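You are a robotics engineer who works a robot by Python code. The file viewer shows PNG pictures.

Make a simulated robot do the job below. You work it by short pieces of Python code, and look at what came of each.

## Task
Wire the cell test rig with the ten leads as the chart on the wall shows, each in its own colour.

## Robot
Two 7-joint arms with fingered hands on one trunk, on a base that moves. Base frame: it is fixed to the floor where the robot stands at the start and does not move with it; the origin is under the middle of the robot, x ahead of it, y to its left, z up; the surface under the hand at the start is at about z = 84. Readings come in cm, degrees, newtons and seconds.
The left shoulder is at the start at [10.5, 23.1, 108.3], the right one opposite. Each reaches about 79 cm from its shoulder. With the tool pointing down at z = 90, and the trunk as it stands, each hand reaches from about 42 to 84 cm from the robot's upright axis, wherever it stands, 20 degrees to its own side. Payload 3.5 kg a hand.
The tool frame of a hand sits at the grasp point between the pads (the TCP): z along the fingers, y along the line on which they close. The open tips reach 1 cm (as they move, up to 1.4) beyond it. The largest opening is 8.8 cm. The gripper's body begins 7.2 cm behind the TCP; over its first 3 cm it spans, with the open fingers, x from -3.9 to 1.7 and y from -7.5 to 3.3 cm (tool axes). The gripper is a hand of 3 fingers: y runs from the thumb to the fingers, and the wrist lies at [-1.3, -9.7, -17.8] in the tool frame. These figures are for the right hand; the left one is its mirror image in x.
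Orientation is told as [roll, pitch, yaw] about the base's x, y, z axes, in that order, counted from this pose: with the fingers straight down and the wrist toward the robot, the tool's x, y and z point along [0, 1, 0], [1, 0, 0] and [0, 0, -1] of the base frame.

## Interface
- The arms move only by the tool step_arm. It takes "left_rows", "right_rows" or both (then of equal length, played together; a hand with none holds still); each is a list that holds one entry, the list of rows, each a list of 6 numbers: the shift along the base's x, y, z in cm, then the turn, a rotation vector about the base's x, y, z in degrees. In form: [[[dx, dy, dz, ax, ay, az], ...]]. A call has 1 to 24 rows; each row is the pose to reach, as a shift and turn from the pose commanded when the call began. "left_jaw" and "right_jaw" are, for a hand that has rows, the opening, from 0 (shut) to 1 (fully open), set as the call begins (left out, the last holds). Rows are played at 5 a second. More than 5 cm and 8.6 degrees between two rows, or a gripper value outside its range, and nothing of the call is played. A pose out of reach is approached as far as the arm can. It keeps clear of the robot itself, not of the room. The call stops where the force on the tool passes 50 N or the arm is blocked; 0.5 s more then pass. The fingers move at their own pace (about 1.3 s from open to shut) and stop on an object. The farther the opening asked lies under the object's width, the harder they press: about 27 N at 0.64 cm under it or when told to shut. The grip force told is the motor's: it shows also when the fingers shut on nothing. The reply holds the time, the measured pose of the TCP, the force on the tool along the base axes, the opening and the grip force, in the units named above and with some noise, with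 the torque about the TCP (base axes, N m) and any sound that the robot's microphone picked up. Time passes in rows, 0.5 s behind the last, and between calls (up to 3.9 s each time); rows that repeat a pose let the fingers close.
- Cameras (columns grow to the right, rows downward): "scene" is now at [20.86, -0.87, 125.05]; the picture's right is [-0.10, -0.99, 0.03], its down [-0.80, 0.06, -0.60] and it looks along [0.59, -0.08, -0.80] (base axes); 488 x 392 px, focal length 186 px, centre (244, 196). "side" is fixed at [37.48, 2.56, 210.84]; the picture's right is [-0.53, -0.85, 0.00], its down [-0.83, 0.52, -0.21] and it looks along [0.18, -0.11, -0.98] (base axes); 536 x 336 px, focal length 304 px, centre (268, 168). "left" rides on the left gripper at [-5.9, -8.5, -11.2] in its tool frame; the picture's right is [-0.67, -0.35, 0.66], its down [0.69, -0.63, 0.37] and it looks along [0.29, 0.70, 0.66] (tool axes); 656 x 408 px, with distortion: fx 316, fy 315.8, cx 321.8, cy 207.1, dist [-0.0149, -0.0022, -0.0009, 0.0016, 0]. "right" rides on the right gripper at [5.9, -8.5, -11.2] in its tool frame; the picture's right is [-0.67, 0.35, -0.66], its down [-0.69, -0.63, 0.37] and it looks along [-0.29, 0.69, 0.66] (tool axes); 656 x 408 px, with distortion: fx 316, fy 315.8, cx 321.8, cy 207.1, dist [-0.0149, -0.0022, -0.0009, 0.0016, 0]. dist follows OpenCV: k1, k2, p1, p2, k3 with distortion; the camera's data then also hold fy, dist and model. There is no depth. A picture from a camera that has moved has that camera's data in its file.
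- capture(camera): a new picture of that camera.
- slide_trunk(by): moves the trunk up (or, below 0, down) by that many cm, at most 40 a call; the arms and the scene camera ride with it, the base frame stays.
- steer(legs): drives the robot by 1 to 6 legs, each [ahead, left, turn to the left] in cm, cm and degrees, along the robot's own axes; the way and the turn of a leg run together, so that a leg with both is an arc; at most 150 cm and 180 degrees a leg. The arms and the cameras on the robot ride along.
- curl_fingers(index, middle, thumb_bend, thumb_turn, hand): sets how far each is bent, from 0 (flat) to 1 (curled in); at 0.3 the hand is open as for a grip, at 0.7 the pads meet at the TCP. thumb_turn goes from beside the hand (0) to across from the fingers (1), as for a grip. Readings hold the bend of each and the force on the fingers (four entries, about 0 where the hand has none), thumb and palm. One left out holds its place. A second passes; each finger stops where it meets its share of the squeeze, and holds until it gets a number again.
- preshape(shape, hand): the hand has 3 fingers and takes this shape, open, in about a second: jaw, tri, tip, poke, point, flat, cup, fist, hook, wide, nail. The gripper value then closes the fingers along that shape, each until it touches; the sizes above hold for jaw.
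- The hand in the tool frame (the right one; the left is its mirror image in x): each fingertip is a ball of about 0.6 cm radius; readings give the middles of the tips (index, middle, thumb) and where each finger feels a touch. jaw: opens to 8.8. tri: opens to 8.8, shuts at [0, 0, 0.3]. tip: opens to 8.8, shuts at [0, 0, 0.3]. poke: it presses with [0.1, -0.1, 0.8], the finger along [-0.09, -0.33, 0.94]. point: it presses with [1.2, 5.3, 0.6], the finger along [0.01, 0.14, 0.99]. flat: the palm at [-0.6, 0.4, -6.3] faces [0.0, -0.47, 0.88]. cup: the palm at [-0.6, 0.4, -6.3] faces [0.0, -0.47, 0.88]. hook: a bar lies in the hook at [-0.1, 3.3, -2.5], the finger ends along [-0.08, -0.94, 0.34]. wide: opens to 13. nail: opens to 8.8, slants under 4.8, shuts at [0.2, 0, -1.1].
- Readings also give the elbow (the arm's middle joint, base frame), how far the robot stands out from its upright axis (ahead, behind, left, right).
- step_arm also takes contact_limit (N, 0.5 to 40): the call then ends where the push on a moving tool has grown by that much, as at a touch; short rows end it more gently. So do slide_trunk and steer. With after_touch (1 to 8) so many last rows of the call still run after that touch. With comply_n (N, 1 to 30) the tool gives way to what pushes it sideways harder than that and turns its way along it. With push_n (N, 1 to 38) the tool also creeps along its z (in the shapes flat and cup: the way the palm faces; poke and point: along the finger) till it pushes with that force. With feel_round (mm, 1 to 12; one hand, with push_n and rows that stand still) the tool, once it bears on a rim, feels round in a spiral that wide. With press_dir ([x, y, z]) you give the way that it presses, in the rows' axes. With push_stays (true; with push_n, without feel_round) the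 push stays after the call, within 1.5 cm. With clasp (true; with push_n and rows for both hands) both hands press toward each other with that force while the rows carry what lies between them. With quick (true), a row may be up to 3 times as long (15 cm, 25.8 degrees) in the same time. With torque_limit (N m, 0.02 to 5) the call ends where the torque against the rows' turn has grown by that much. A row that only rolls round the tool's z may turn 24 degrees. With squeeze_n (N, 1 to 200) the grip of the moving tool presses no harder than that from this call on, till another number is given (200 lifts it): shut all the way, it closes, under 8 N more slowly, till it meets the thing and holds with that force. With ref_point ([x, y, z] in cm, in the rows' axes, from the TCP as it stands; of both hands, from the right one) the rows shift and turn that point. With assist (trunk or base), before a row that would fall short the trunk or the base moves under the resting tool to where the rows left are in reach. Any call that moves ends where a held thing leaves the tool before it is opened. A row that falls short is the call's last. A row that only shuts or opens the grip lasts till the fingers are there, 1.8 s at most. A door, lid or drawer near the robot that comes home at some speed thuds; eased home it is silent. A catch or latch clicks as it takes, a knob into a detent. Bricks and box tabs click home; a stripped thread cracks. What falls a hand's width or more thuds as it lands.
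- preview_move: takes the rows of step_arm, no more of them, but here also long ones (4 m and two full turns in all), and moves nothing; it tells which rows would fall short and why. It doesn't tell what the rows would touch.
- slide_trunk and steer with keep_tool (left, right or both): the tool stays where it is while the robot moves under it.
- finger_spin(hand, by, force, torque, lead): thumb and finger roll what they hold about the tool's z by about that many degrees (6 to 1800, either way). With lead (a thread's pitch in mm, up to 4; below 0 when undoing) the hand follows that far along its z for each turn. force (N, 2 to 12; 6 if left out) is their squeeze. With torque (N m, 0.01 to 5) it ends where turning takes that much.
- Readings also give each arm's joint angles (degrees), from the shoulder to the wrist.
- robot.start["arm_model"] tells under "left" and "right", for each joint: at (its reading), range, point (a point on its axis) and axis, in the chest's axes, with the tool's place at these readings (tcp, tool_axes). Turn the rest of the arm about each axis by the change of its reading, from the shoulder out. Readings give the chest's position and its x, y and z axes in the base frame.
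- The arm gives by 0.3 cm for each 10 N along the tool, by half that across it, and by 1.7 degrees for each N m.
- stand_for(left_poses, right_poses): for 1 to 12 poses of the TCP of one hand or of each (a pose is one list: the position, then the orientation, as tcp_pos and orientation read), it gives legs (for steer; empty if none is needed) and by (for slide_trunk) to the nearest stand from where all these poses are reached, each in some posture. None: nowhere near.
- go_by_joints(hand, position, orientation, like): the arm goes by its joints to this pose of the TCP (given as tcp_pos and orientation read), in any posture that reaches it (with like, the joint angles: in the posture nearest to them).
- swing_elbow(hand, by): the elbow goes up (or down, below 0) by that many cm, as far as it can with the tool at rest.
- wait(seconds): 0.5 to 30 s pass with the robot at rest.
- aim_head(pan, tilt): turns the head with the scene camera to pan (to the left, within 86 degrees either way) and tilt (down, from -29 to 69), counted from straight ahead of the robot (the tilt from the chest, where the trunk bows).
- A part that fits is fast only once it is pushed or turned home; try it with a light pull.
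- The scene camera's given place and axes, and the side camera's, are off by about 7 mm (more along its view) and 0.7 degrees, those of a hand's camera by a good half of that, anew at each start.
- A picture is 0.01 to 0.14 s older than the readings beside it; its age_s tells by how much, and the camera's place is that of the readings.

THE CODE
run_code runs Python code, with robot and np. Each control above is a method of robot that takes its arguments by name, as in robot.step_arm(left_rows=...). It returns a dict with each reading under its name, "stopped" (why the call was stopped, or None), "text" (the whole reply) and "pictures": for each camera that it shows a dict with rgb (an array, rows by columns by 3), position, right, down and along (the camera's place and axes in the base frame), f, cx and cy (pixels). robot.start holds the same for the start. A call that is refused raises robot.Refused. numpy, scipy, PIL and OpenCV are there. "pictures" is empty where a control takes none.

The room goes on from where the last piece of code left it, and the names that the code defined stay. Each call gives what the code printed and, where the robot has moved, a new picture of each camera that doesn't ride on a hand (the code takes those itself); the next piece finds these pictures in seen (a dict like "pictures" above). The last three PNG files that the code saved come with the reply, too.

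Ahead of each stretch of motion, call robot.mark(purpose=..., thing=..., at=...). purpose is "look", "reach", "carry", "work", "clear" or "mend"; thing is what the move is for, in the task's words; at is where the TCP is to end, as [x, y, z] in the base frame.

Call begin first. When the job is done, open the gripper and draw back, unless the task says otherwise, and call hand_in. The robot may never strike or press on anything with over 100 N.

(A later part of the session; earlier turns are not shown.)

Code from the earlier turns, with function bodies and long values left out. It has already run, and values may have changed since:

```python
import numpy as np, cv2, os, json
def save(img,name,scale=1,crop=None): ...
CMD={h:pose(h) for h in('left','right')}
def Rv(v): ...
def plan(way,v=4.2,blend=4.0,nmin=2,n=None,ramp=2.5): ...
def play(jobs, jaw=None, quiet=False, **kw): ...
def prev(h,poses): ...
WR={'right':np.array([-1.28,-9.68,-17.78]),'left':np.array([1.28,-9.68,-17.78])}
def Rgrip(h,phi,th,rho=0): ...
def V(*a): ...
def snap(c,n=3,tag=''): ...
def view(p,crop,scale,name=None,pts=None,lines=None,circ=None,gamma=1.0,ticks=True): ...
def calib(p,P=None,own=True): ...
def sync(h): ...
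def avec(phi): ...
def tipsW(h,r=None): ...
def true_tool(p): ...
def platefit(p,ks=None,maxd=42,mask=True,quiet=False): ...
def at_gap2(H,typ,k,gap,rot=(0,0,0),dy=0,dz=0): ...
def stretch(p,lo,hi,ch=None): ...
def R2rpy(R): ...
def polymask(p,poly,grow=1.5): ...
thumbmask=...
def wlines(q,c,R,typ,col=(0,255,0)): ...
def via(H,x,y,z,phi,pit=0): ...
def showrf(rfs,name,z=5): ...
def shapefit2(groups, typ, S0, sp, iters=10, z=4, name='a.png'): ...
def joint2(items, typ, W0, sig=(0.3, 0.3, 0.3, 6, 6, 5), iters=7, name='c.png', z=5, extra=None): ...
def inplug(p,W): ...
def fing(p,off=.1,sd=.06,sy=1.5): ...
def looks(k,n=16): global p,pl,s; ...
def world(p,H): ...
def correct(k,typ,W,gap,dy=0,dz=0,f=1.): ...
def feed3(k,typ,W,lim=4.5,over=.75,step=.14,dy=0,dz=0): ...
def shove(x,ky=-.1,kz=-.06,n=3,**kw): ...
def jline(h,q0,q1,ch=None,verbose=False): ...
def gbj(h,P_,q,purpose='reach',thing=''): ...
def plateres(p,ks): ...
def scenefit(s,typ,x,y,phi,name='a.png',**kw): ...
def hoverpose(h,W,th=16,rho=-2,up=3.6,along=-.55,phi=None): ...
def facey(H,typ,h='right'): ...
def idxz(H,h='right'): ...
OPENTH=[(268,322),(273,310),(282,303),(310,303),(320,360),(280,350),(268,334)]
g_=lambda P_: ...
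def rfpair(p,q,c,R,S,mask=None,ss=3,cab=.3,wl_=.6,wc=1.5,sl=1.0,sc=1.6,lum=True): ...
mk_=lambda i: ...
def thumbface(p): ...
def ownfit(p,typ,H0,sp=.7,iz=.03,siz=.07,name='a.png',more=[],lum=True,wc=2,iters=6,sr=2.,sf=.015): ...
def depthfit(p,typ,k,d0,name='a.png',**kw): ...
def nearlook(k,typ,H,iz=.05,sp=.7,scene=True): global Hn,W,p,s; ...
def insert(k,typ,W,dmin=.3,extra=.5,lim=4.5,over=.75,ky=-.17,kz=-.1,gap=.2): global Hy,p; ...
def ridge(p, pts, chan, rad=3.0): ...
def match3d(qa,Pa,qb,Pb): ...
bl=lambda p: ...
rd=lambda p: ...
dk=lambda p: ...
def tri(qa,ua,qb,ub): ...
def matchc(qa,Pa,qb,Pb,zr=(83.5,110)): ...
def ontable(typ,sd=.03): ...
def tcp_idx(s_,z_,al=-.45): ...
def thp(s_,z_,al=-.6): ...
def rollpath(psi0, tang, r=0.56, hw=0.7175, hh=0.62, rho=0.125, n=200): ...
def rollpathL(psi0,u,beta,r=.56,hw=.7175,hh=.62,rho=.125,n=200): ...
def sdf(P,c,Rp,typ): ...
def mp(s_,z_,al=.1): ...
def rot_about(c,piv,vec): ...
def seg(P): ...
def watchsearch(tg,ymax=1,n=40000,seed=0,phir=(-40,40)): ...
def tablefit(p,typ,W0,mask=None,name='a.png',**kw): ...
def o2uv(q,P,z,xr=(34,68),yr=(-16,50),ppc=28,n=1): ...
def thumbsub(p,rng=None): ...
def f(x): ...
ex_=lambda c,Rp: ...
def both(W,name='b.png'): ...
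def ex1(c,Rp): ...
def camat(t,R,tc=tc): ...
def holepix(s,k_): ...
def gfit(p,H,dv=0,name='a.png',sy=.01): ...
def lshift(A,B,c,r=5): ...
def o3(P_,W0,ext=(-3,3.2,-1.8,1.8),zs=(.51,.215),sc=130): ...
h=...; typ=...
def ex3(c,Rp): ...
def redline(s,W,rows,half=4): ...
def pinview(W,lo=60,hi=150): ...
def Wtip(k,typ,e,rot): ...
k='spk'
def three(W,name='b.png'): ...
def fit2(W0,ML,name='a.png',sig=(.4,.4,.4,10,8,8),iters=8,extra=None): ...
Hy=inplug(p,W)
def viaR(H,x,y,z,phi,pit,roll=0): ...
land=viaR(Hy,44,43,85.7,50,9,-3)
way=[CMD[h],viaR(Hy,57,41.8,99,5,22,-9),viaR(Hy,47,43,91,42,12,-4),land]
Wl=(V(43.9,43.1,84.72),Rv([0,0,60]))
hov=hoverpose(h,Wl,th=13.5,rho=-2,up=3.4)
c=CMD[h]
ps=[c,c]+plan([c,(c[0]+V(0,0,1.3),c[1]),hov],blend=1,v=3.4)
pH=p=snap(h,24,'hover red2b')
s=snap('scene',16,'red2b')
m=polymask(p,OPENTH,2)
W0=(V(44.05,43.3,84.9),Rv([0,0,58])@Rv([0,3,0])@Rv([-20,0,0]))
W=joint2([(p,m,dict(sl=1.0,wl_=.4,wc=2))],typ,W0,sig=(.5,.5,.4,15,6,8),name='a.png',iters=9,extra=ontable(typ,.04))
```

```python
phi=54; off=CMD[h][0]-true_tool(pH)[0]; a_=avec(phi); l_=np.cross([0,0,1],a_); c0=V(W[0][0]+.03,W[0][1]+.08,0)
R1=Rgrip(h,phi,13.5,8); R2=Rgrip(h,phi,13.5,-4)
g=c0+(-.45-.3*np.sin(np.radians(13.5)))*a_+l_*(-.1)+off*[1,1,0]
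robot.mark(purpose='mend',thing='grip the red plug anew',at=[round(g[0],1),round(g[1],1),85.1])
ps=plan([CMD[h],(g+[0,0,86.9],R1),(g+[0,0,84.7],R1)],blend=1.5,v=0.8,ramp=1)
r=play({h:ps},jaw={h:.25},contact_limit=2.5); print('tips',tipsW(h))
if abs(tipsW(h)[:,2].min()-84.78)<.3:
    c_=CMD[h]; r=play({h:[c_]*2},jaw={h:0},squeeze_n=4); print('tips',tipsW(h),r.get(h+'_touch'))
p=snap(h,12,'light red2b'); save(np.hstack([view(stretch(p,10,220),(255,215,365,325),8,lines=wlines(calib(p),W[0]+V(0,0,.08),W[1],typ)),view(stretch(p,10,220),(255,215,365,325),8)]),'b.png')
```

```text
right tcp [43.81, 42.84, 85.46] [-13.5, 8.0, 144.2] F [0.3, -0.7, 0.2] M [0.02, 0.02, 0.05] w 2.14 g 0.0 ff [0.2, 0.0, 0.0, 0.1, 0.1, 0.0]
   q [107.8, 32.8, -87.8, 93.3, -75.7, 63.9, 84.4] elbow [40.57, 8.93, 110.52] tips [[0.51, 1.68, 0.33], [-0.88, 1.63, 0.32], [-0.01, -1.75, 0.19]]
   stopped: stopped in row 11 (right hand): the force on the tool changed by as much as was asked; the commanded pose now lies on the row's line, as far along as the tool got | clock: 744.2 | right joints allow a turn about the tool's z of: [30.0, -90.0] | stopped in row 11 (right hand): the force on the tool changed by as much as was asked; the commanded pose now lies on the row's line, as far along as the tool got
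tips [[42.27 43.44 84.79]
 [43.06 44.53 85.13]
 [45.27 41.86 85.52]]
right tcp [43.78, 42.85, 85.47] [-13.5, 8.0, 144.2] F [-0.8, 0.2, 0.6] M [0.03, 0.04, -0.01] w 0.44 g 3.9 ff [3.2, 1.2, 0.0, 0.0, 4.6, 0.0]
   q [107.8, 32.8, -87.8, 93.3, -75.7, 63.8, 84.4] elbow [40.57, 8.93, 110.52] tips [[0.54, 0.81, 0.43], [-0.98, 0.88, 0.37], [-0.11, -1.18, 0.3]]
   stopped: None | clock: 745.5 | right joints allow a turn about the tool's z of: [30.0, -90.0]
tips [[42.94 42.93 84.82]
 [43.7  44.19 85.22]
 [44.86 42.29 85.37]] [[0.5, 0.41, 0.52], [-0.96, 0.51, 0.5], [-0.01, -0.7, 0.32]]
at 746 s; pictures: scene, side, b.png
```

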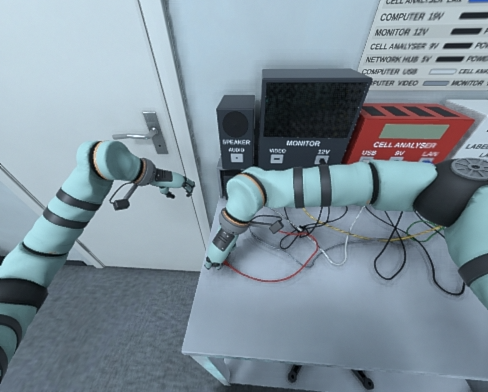

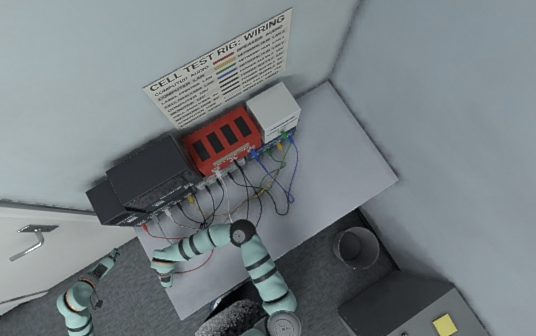

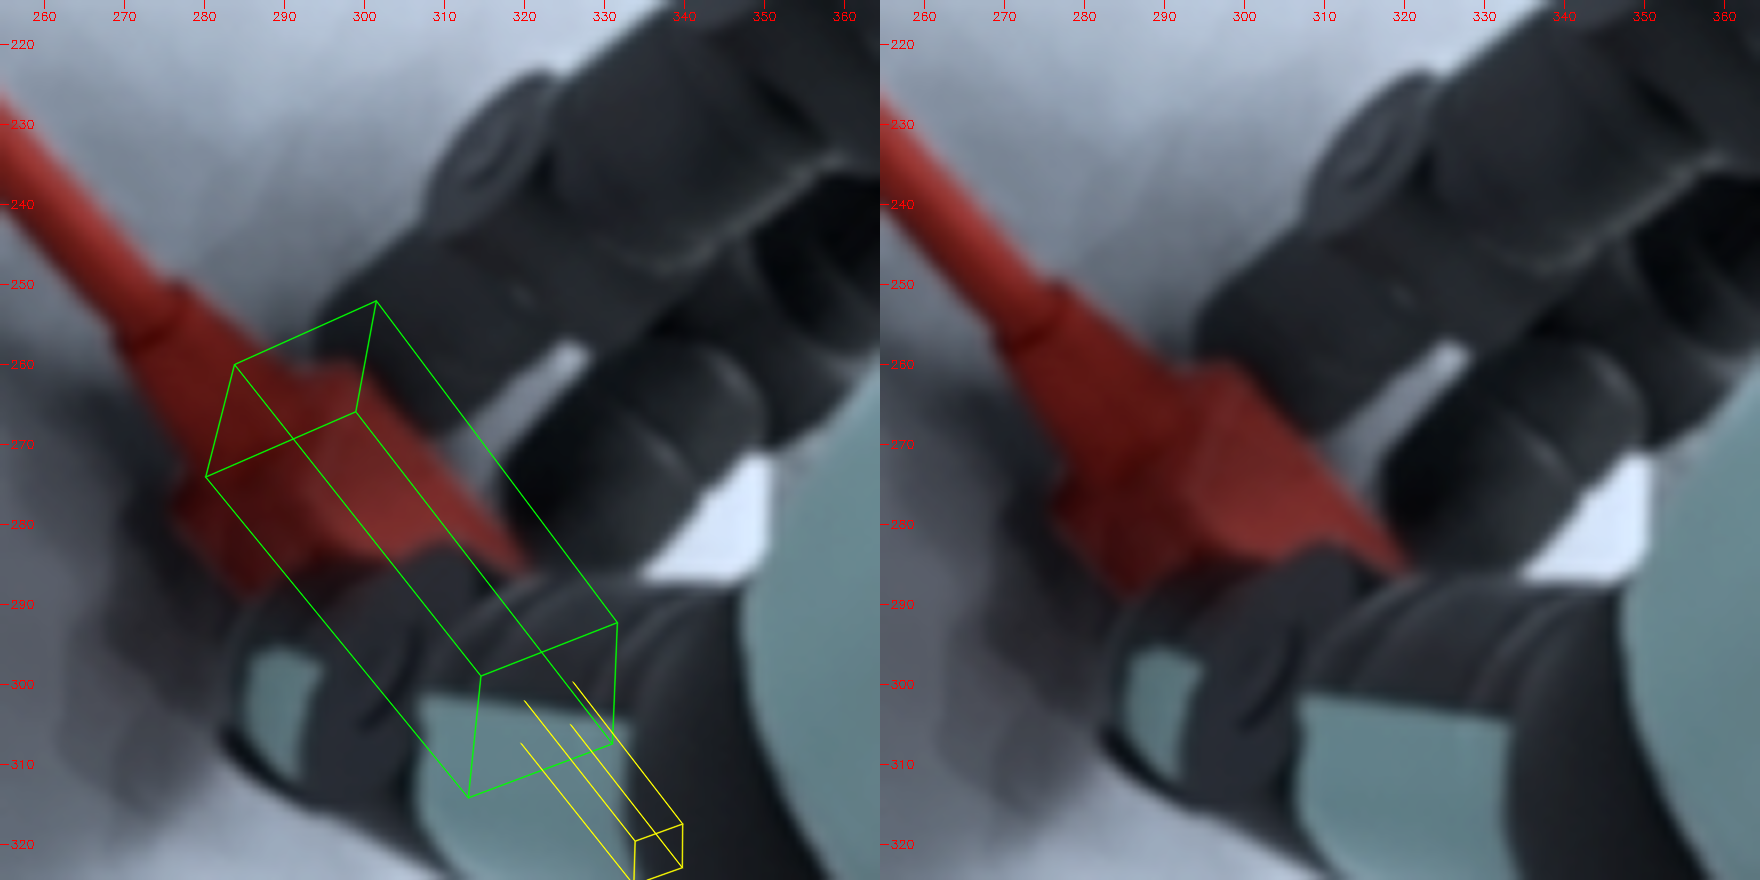

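```python
W=joint2([(p,thumbmask(p),dict(sl=1.0,wl_=.4,wc=2))],typ,(V(44.2,43.05,84.73),Rv([0,0,58])@Rv([-3,0,0])),sig=(.5,.5,.2,10,1.5,8),name='a.png',iters=8,extra=ontable(typ,.04)); print(W[0],R2rpy(W[1])); Hx=inplug(p,W)
print('touch',[((np.array(t_)-Hx[0])@Hx[1]).round(2).tolist() for t_ in r['right_touch']])
```

```text
change [ 0.15 -0.03 -0.01 -7.42  0.1  -1.66] +- [0.02 0.01 0.02 1.31 0.62 0.42] tip sd [0.03 0.04] rms [1.7, 1.0]
[44.31 43.16 84.72] [-10.42  -0.09  56.34]
tips in plug [[-0.95, 0.97, 0.28], [0.52, 0.97, 0.69], [-0.42, -1.05, 0.47]]
touch [[-0.9, 0.58, 0.19], [0.52, 0.61, 0.54], [-0.49, -0.56, 0.45]]
at 746 s; pictures: a.png
```

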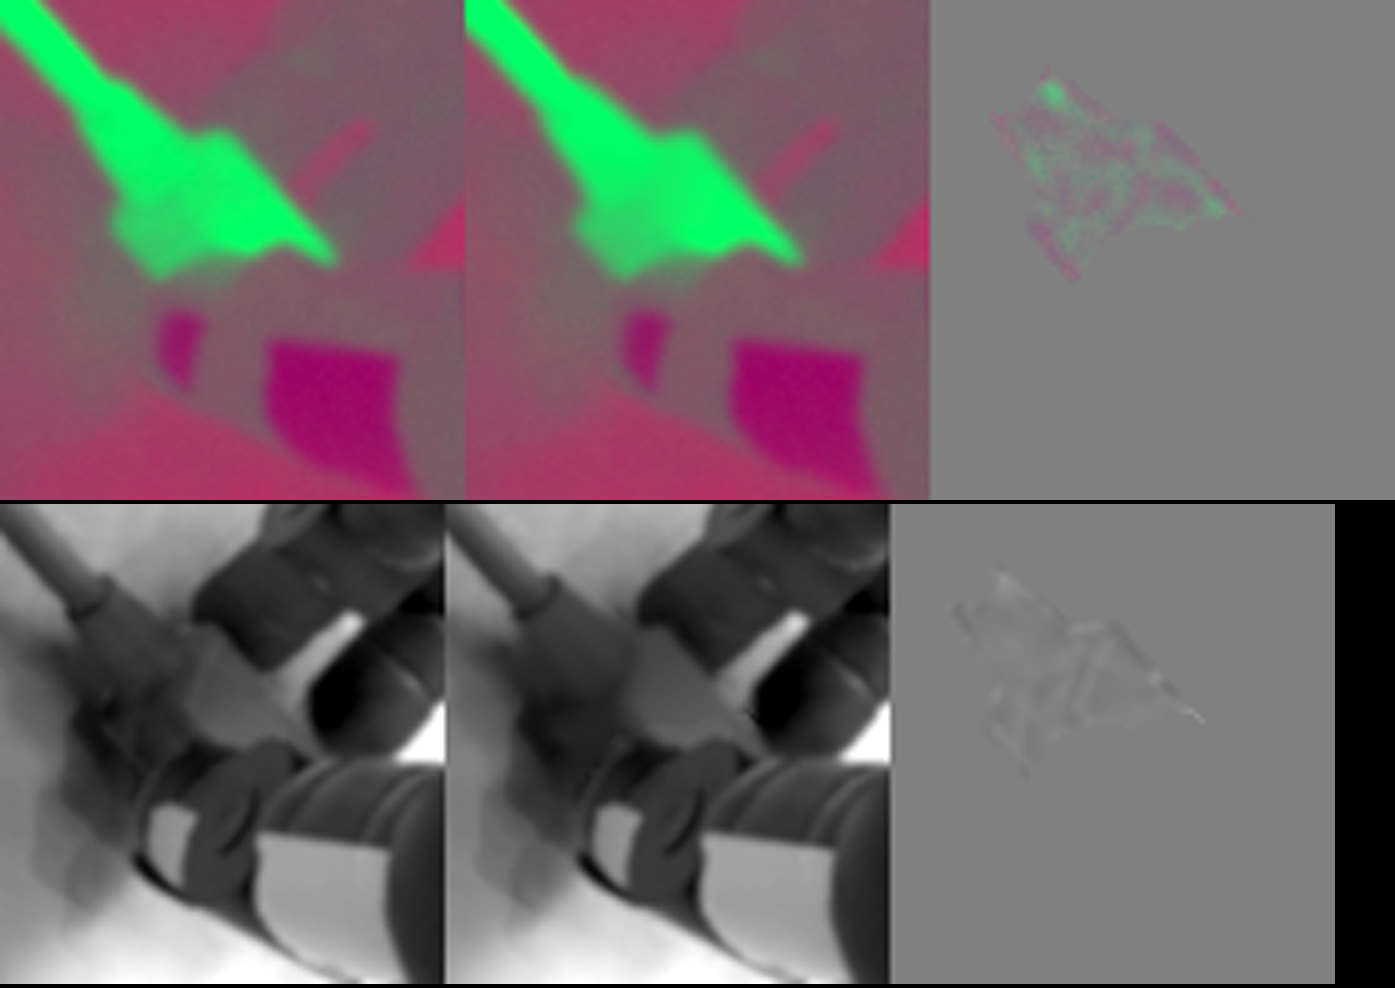

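```python
sync(h); c=CMD[h]; piv=tipsW(h)[0]; a_=avec(56)
def rollabout(c,piv,ax,ang): Rr=Rv(ax*ang); return (piv+Rr@(c[0]-piv),Rr@c[1])
ps=[rollabout(c,piv,a_,an) for an in(3,6.5,10,12.5,12.5,12.5)]
r=play({h:ps},jaw={h:0},squeeze_n=4,push_n=6,press_dir=[0,0,-1]); print('tips',tipsW(h))
c_=CMD[h]; r=play({h:[c_]*3},jaw={h:0},squeeze_n=16,push_n=5,press_dir=[0,0,-1]); print('tips',tipsW(h),r.get('right_touch'))
p=snap(h,16,'closed red2b')
W=joint2([(p,thumbmask(p),dict(sl=1.0,wl_=.4,wc=2))],typ,(V(44.3,43.16,84.72),Rv([0,0,56])),sig=(.5,.5,.2,6,1.5,8),name='a.png',iters=8,extra=ontable(typ,.04)); print(W[0],R2rpy(W[1])); Hy=inplug(p,W)
print('touch',[((np.array(t_)-Hy[0])@Hy[1]).round(2).tolist() for t_ in r['right_touch'] if t_],thumbface(p),facey(Hy,typ,h),idxz(Hy,h))
save(np.hstack([view(stretch(p,10,220),(255,215,365,325),8,lines=wlines(calib(p),*W,typ)),view(stretch(p,10,220),(255,215,365,325),8)]),'b.png')
```

```text
right tcp [44.01, 42.81, 85.14] [-13.1, -4.3, 144.2] F [0.5, -0.2, 6.5] M [-0.03, -0.02, -0.01] w 0.51 g 3.6 ff [3.1, 2.0, 0.0, 0.0, 6.5, 0.0]
   q [100.5, 33.2, -82.9, 87.3, -67.6, 68.4, 72.9] elbow [40.81, 7.65, 107.2] tips [[0.49, 0.75, 0.39], [-0.98, 0.88, 0.37], [-0.04, -1.14, 0.29]]
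   stopped: None | clock: 746.9 | right joints allow a turn about the tool's z of: [40.0, -240.0]
tips [[43.15 42.95 84.71]
 [43.9  44.17 85.07]
 [44.98 42.24 84.78]]
right tcp [44.0, 42.8, 85.11] [-13.1, -4.3, 144.2] F [-0.6, -0.6, 5.5] M [-0.02, -0.04, 0.02] w 0.4 g 15.6 ff [11.4, 5.1, 0.1, 0.0, 17.6, 0.0]
   q [100.5, 33.2, -82.9, 87.4, -67.6, 68.4, 72.9] elbow [40.81, 7.65, 107.2] tips [[0.25, 0.73, 0.37], [-0.87, 0.78, 0.35], [0.0, -1.11, 0.21]]
   stopped: None | clock: 747.7 | right joints allow a turn about the tool's z of: [40.0, -240.0]
tips [[43.29 43.11 84.75]
 [43.9  44.01 85.03]
 [44.91 42.2  84.82]] [[0.19, 0.4, 0.37], [-0.86, 0.45, 0.3], [0.05, -0.77, 0.35]]
change [  0.01  -0.39   0.09 -17.32  -1.54  -6.9 ] +- [0.02 0.03 0.03 1.27 0.56 0.73] tip sd [0.05 0.04] rms [2.7, 2.2]
[44.63 42.95 84.81] [-17.2   -2.55  49.43]
tips in plug [[-0.75, 1.08, 0.31], [0.34, 1.13, 0.56], [-0.39, -0.68, -0.18]]
touch [[-0.66, 0.78, 0.2], [0.35, 0.8, 0.48], [-0.44, -0.31, -0.19]] (np.float64(-0.6682040172005258), np.float64(-0.08147941820908665), np.float64(0.79)) -0.9559253187261384 0.35881569357319526
at 748 s; pictures: scene, side, a.png, b.png
```

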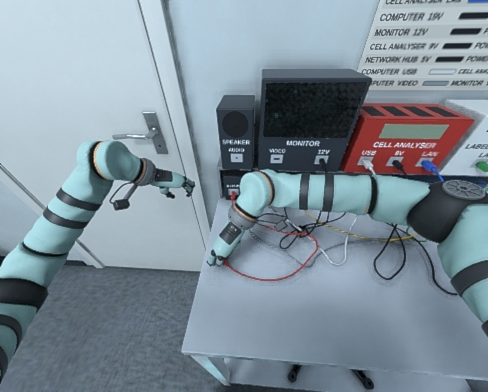

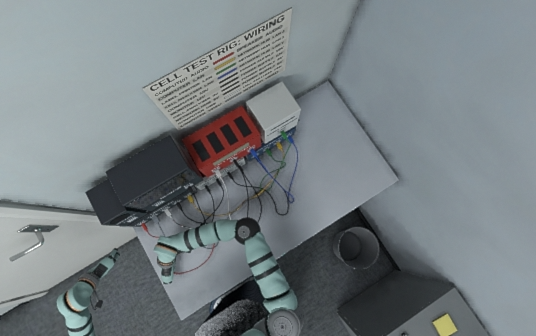

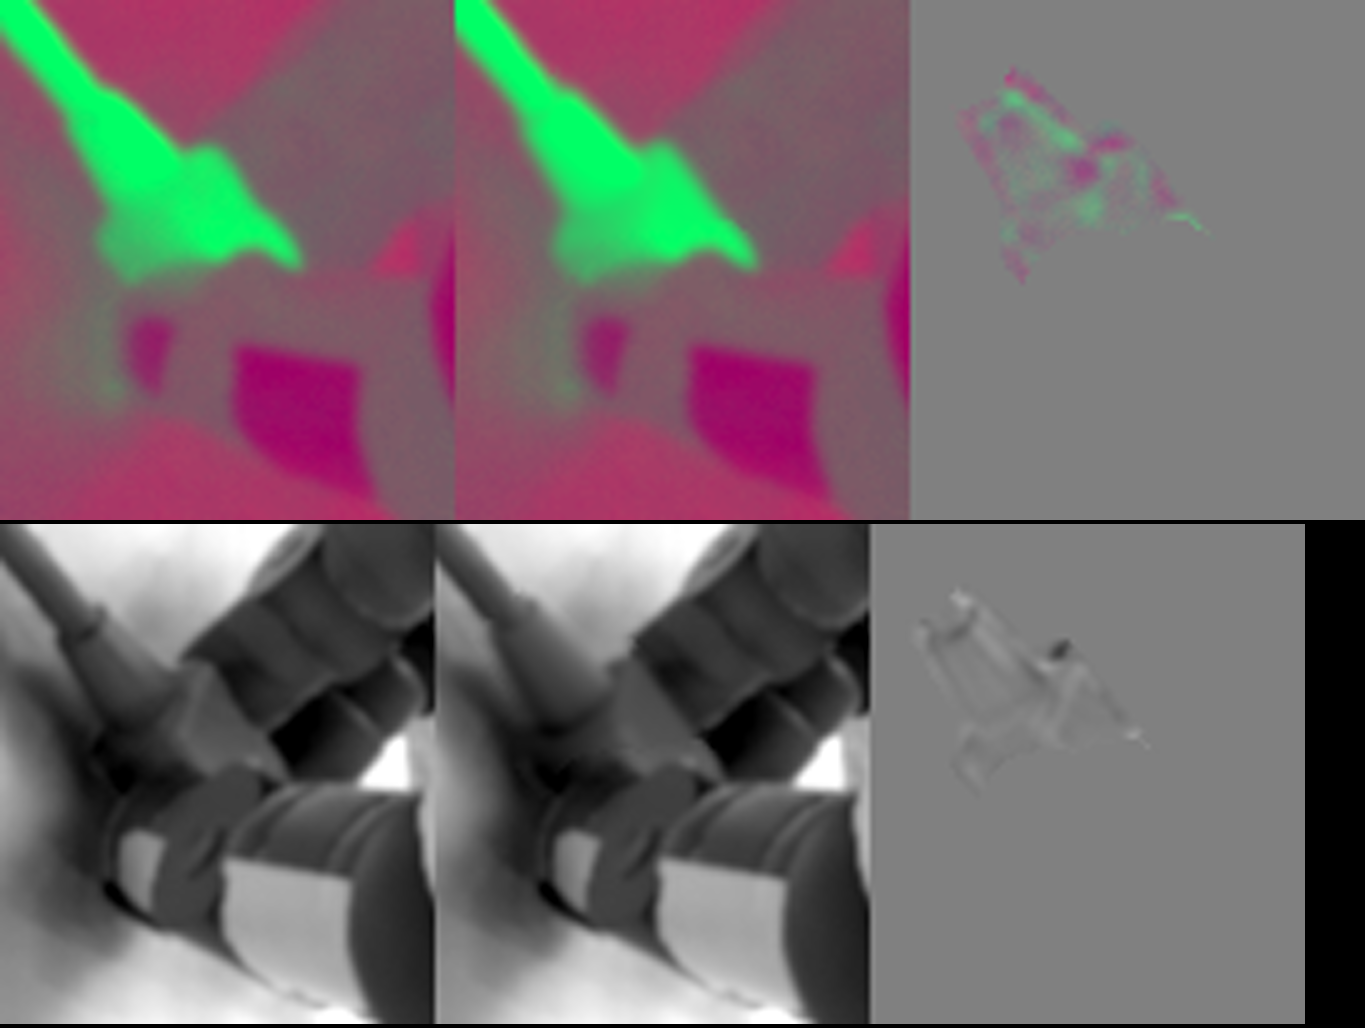

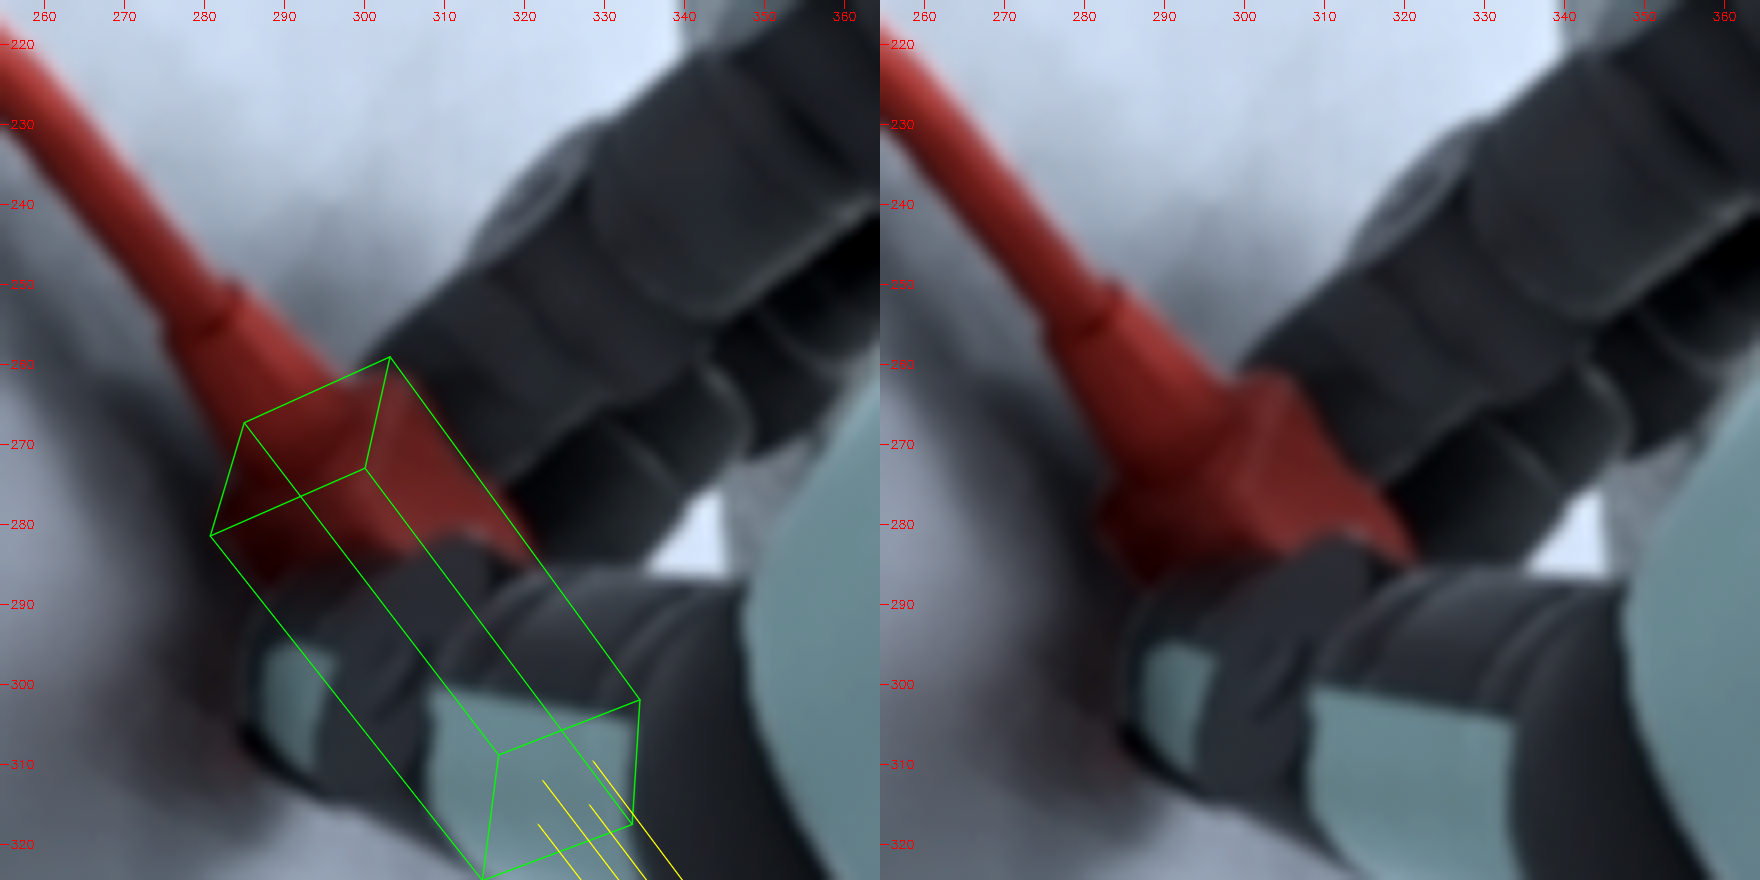

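```python
t_,R_=true_tool(p); Hg=(R_.T@(V(44.42,42.95,84.68)-t_),R_.T@Rv([0,0,54])); Hg=(Hg[0]+V(0,thumbface(p)[0]-facey(Hg,typ,h),0),Hg[1])
W,Hy=ownfit(p,typ,Hg,iz=.06,sr=3,iters=8); print(W[0],Hy[0])
print('touch',[((np.array(t_)-Hy[0])@Hy[1]).round(2).tolist() for t_ in r['right_touch'] if t_])
save(np.hstack([view(stretch(p,10,160),(255,215,365,325),8,lines=wlines(calib(p),*W,typ)),view(stretch(p,10,160),(255,215,365,325),8)]),'b.png')
```

```text
change [ 0.31 -0.02 -0.18  1.19  0.07 -1.85] +- [0.01 0.02 0.02 1.45 0.37 0.41] tip sd [0.03 0.03] rms [2.5, 1.6]
tips in plug [[-0.86, 0.87, 0.22], [0.22, 0.94, 0.5], [-0.59, -0.97, 0.34]]
thumb dx -0.08 score 0.79 face -0.672 want -0.668 idx z 0.215 rpy [ 1.18  0.09 52.15]
[44.5  43.27 84.51] [-0.52 -0.18  0.73]
touch [[-0.79, 0.54, 0.22], [0.21, 0.61, 0.53], [-0.62, -0.62, 0.21]]
at 748 s; pictures: a.png, b.png
```

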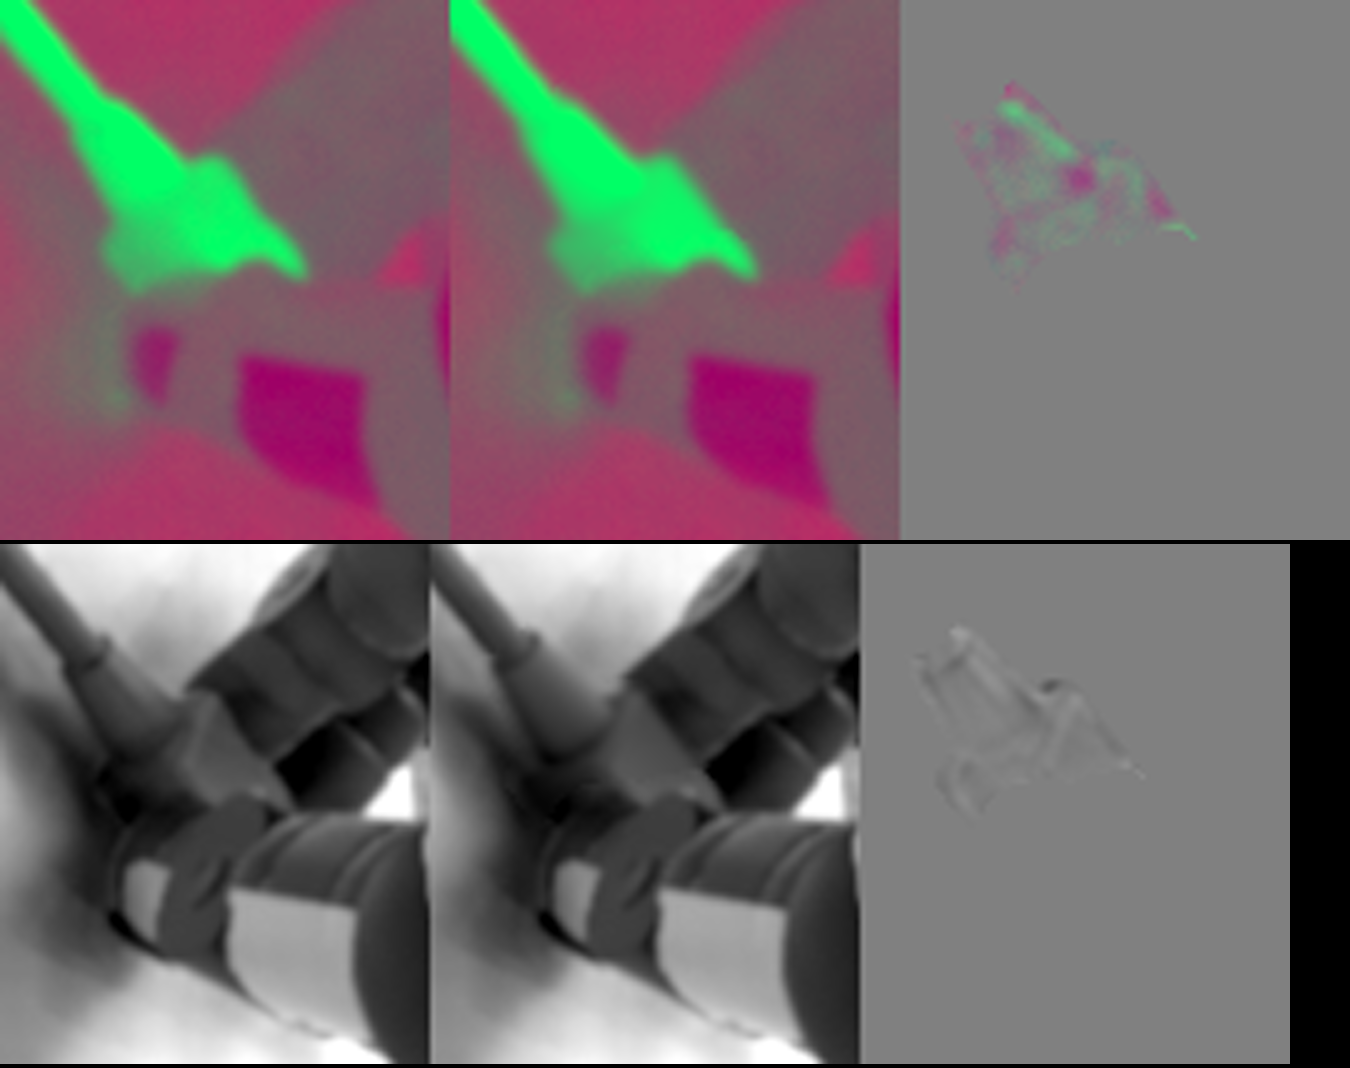

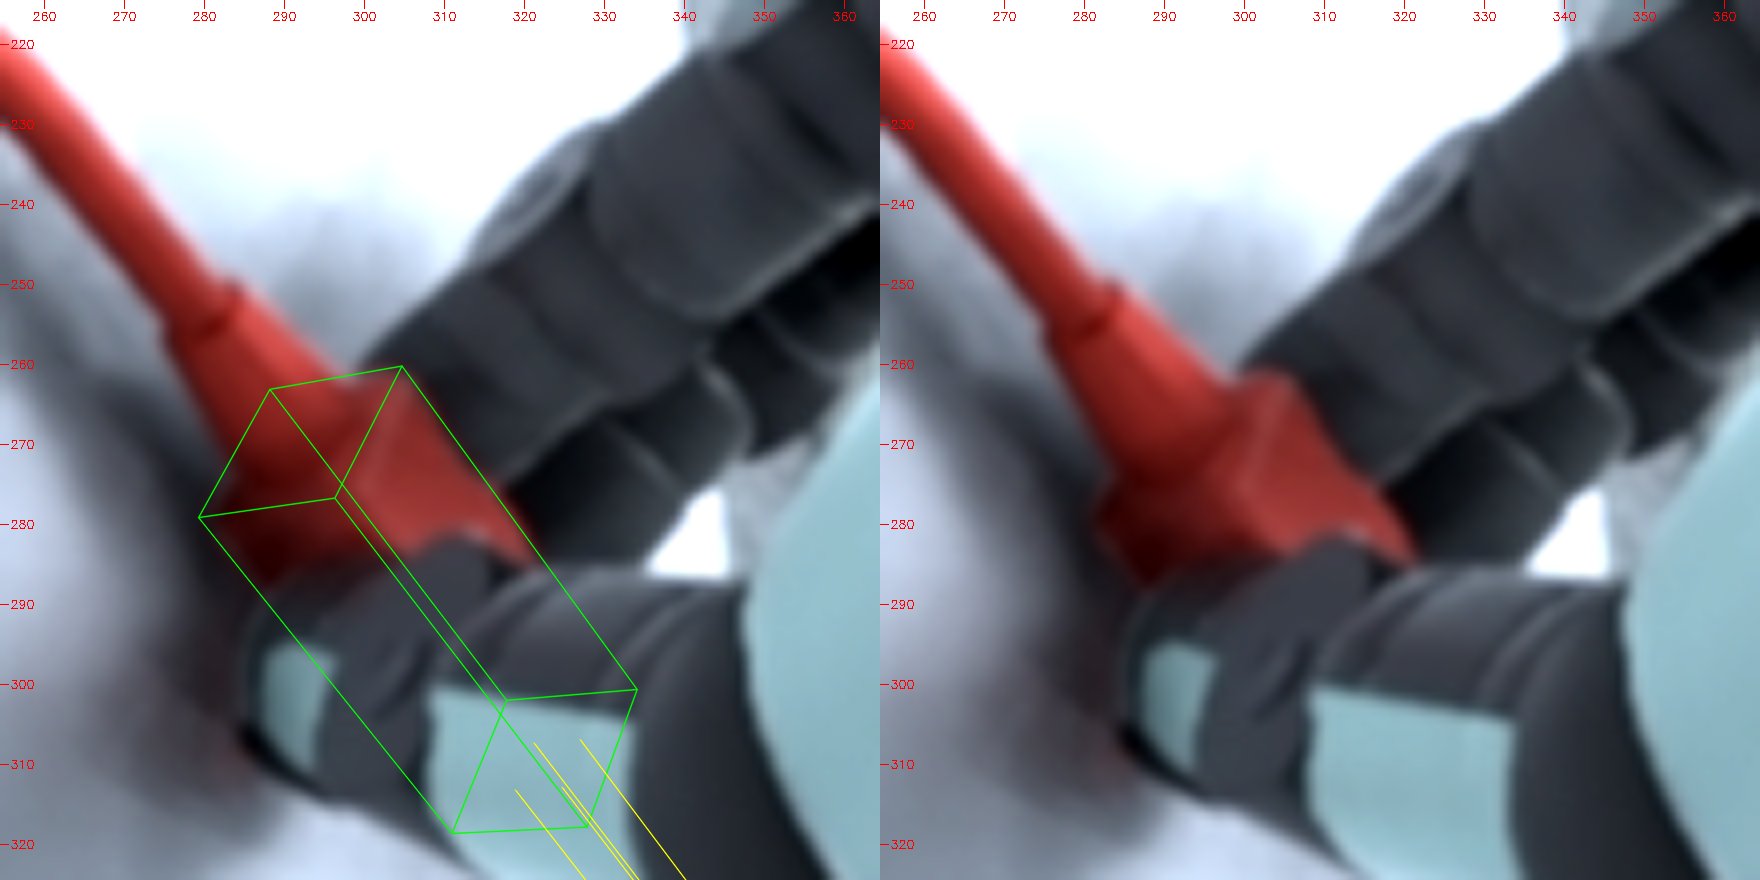

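```python
Hy=(Hy[0]+V(0,0,-.08),Hy[1]); sync(h); e=at_gap2(Hy,typ,k,.7,rot=(0,-1.5,0))
way=[CMD[h],via(Hy,45.3,43,89,50),via(Hy,52,42.5,97,28),via(Hy,58.5,41.2,100.5,5,-1),e]
ps=plan(way,blend=3,v=3.0); print(e[0],'wrist when home',(e[0]+e[1]@WR[h])[0]+.7+1.4+.25); rr=prev(h,ps)
if 'short' not in rr['text']:
    robot.mark(purpose='carry',thing='red plug to SPEAKER AUDIO',at=[round(float(x),1) for x in e[0]])
    r=play({h:ps}); looks(k,20); W=world(p,Hy); three(W)
```

```text
[ 62.04  40.79 100.96] wrist when home 61.526254088900906
every row is in reach
right fingertips at the last pose, as now bent (base frame): [[61.8, 41.4, 100.4], [62.9, 41.5, 100.7], [62.0, 39.6, 100.5]]
right tcp [61.89, 40.72, 100.68] [-14.6, -3.3, 91.9] F [-0.1, -0.6, 0.4] M [0.0, 0.0, 0.01] w 0.43 g 16.0 ff [11.7, 5.3, 0.1, 0.0, 17.0, 0.0]
   q [117.3, 36.7, -84.1, 66.1, -70.9, 60.7, 115.3] elbow [39.56, 8.48, 116.45] tips [[0.25, 0.83, 0.42], [-1.02, 0.8, 0.31], [-0.17, -1.05, 0.13]]
   stopped: None | clock: 750.9 | right joints allow a turn about the tool's z of: [30.0, -30.0]
(array([-0.87, -0.15, -0.16]), array([ 0.06, -1.53, -0.27]))
at 751 s; pictures: scene, side, b.png
```

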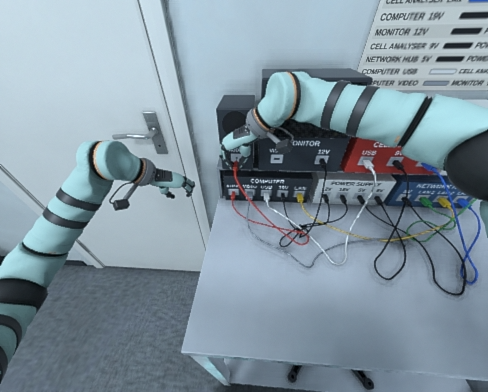

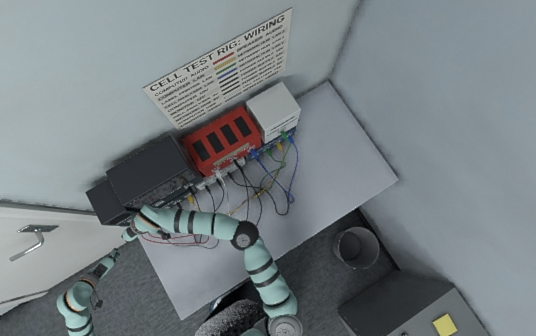

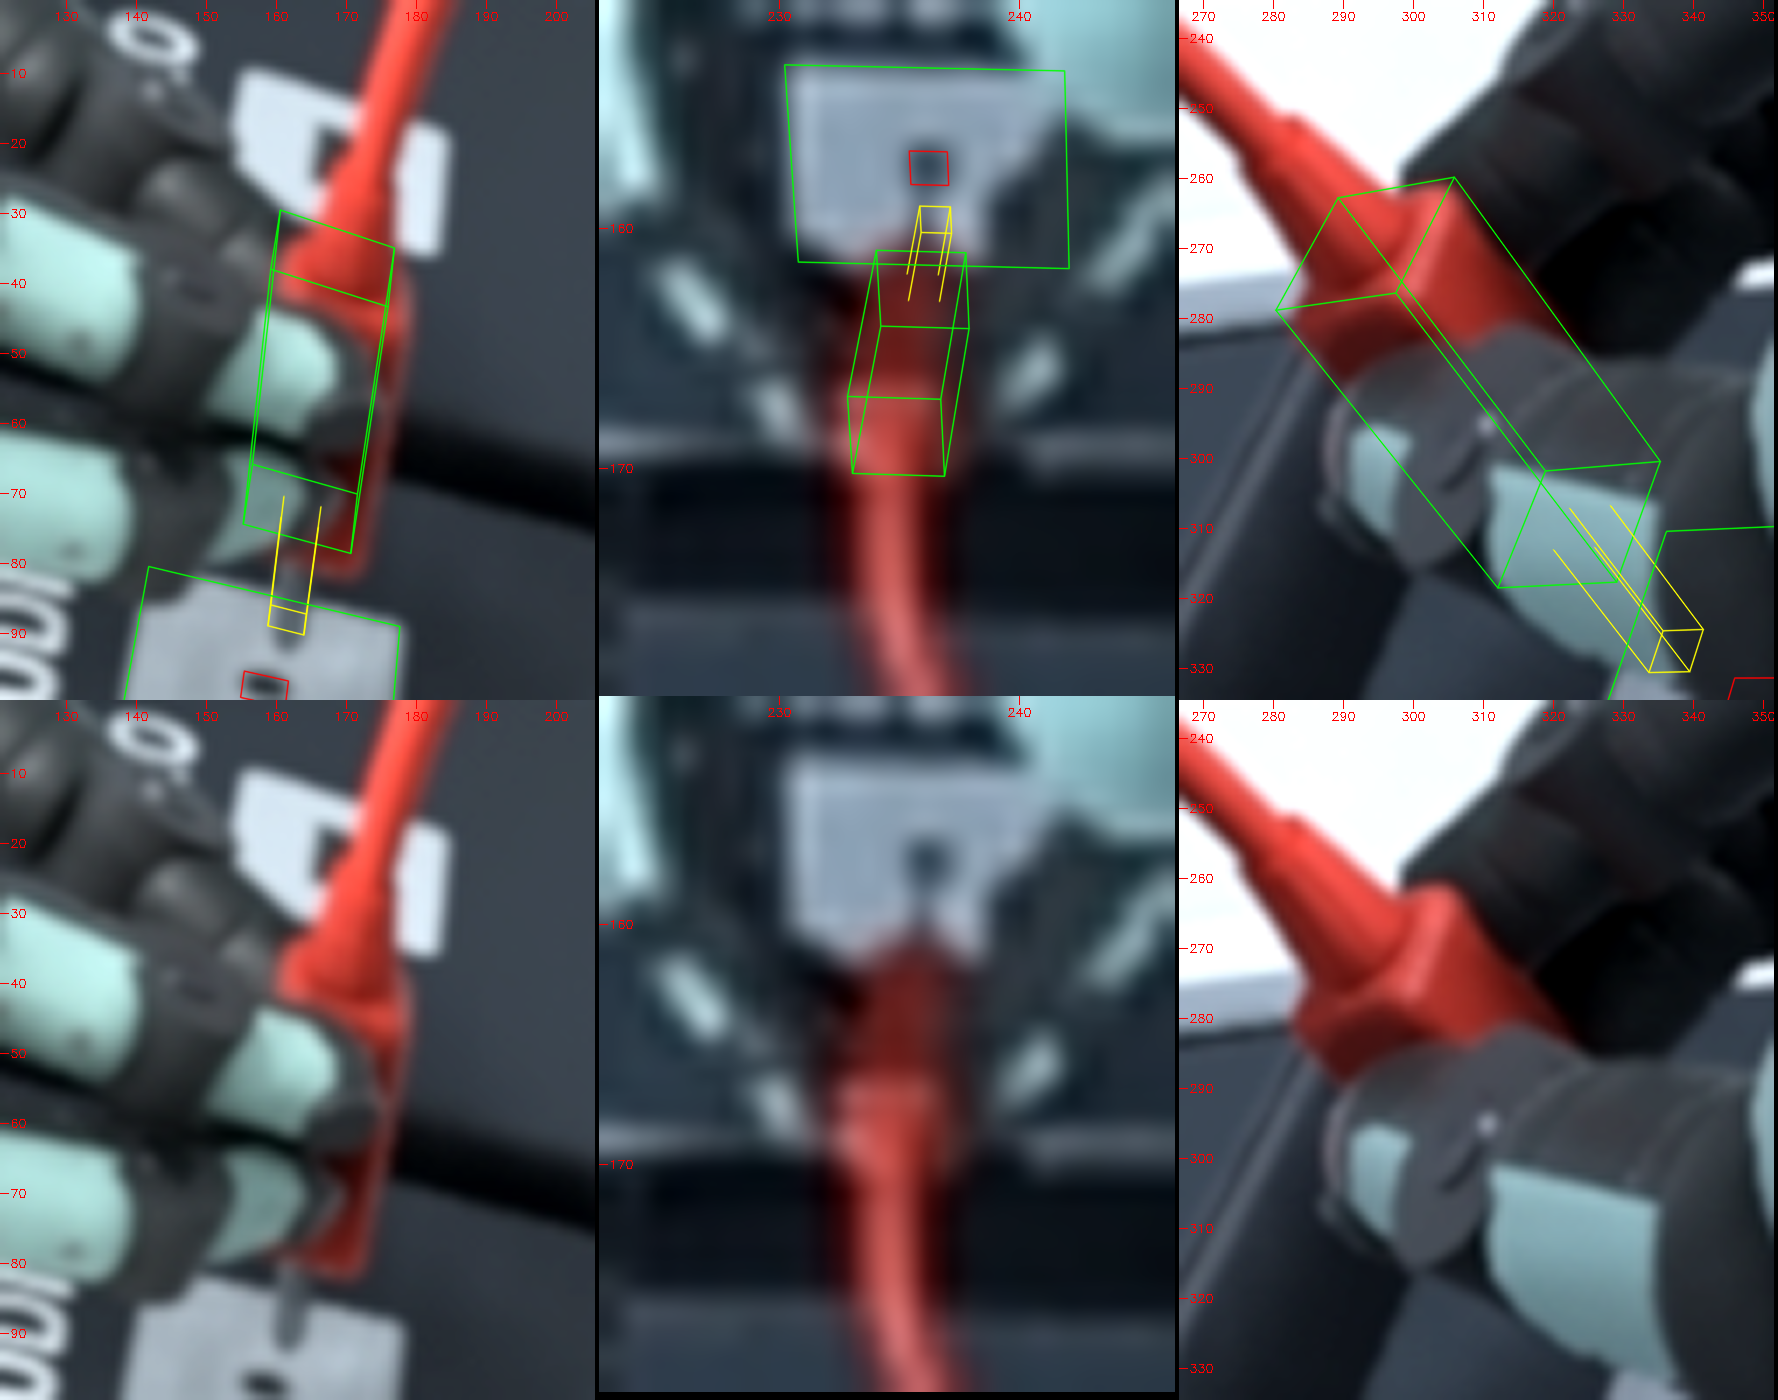

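```python
ML=[(140,35),(157,42),(165,44.5),(171,48),(174,54),(175,60),(173,64),(167,65.5),(169,70),(167,74),(162,77.5),(156,79),(140,84)]
W=fit2((W[0]+V(.2,.08,-.12),Rv([0,0,.5])@Rv([0,-3,0])@Rv([-4,0,0])),ML,sig=(.4,.4,.4,6,5,5)); print(W[0],R2rpy(W[1])); Hy=inplug(p,W); three(W); redline(s,W,range(160,174))
```

```text
change [-0.04  0.06  0.03 -0.61 -0.16  2.04] +- [0.   0.01 0.   0.5  0.11 0.19] tip sd [0.01 0.01] rms [4.9, 2.0, 4.4, 2.7]
[ 62.71  40.66 100.2 ] [-4.72 -3.    2.55]
tips in plug [[-0.95, 0.86, 0.3], [0.27, 0.76, 0.65], [-0.63, -1.06, 0.41]]
(array([-0.71,  0.13, -0.18]), array([-4.65, -3.1 ,  2.42]))
160 x 2.6 model 235.50 seen 235.62 dy -0.03 [1 0 0 0 0 1 6 8 3 0 0 0 0]
161 x 2.1 model 235.41 seen 235.52 dy -0.03 [ 0  0  0  0  6 19 29 30 19  5  1  0  0]
162 x 1.6 model 235.31 seen 235.21 dy 0.03 [ 0  1  3  8 20 38 50 48 31 13  4  1  0]
163 x 1.2 model 235.22 seen 234.97 dy 0.07 [ 0  2  6 15 31 50 60 53 34 15  4  1  0]
164 x 0.7 model 235.13 seen 234.84 dy 0.08 [ 0  2  7 19 38 57 62 54 33 14  5  0  0]
165 x 0.2 model 235.04 seen 234.79 dy 0.07 [ 0  2 10 23 44 61 67 56 35 17  6  0  0]
166 x -0.2 model 234.94 seen 234.77 dy 0.05 [ 0  2 12 31 53 71 75 64 42 21  7  0  0]
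167 x -0.6 model 234.85 seen 234.74 dy 0.03 [ 0  1 13 36 65 82 85 72 48 23  7  0  0]
168 x -1.1 model 234.75 seen 234.75 dy 0.00 [ 0  0 12 38 70 91 92 76 50 23  7  1  0]
169 x -1.5 model 234.67 seen 234.76 dy -0.02 [ 0  0  9 33 67 93 94 75 46 20  6  1  0]
170 x -1.9 model 234.57 seen 234.73 dy -0.04 [ 0  1  7 26 61 88 90 67 38 16  5  0  0]
171 x -2.3 model 234.48 seen 234.61 dy -0.04 [ 0  0  1  6 22 53 82 84 58 28  9  2  0]
172 x -2.8 model 234.38 seen 234.56 dy -0.05 [ 0  0  0  4 19 50 79 81 54 22  5  0  0]
173 x -3.2 model 234.29 seen 234.56 dy -0.07 [ 0  0  0  3 18 49 79 82 53 20  4  0  0]
at 751 s; pictures: a.png, b.png
```

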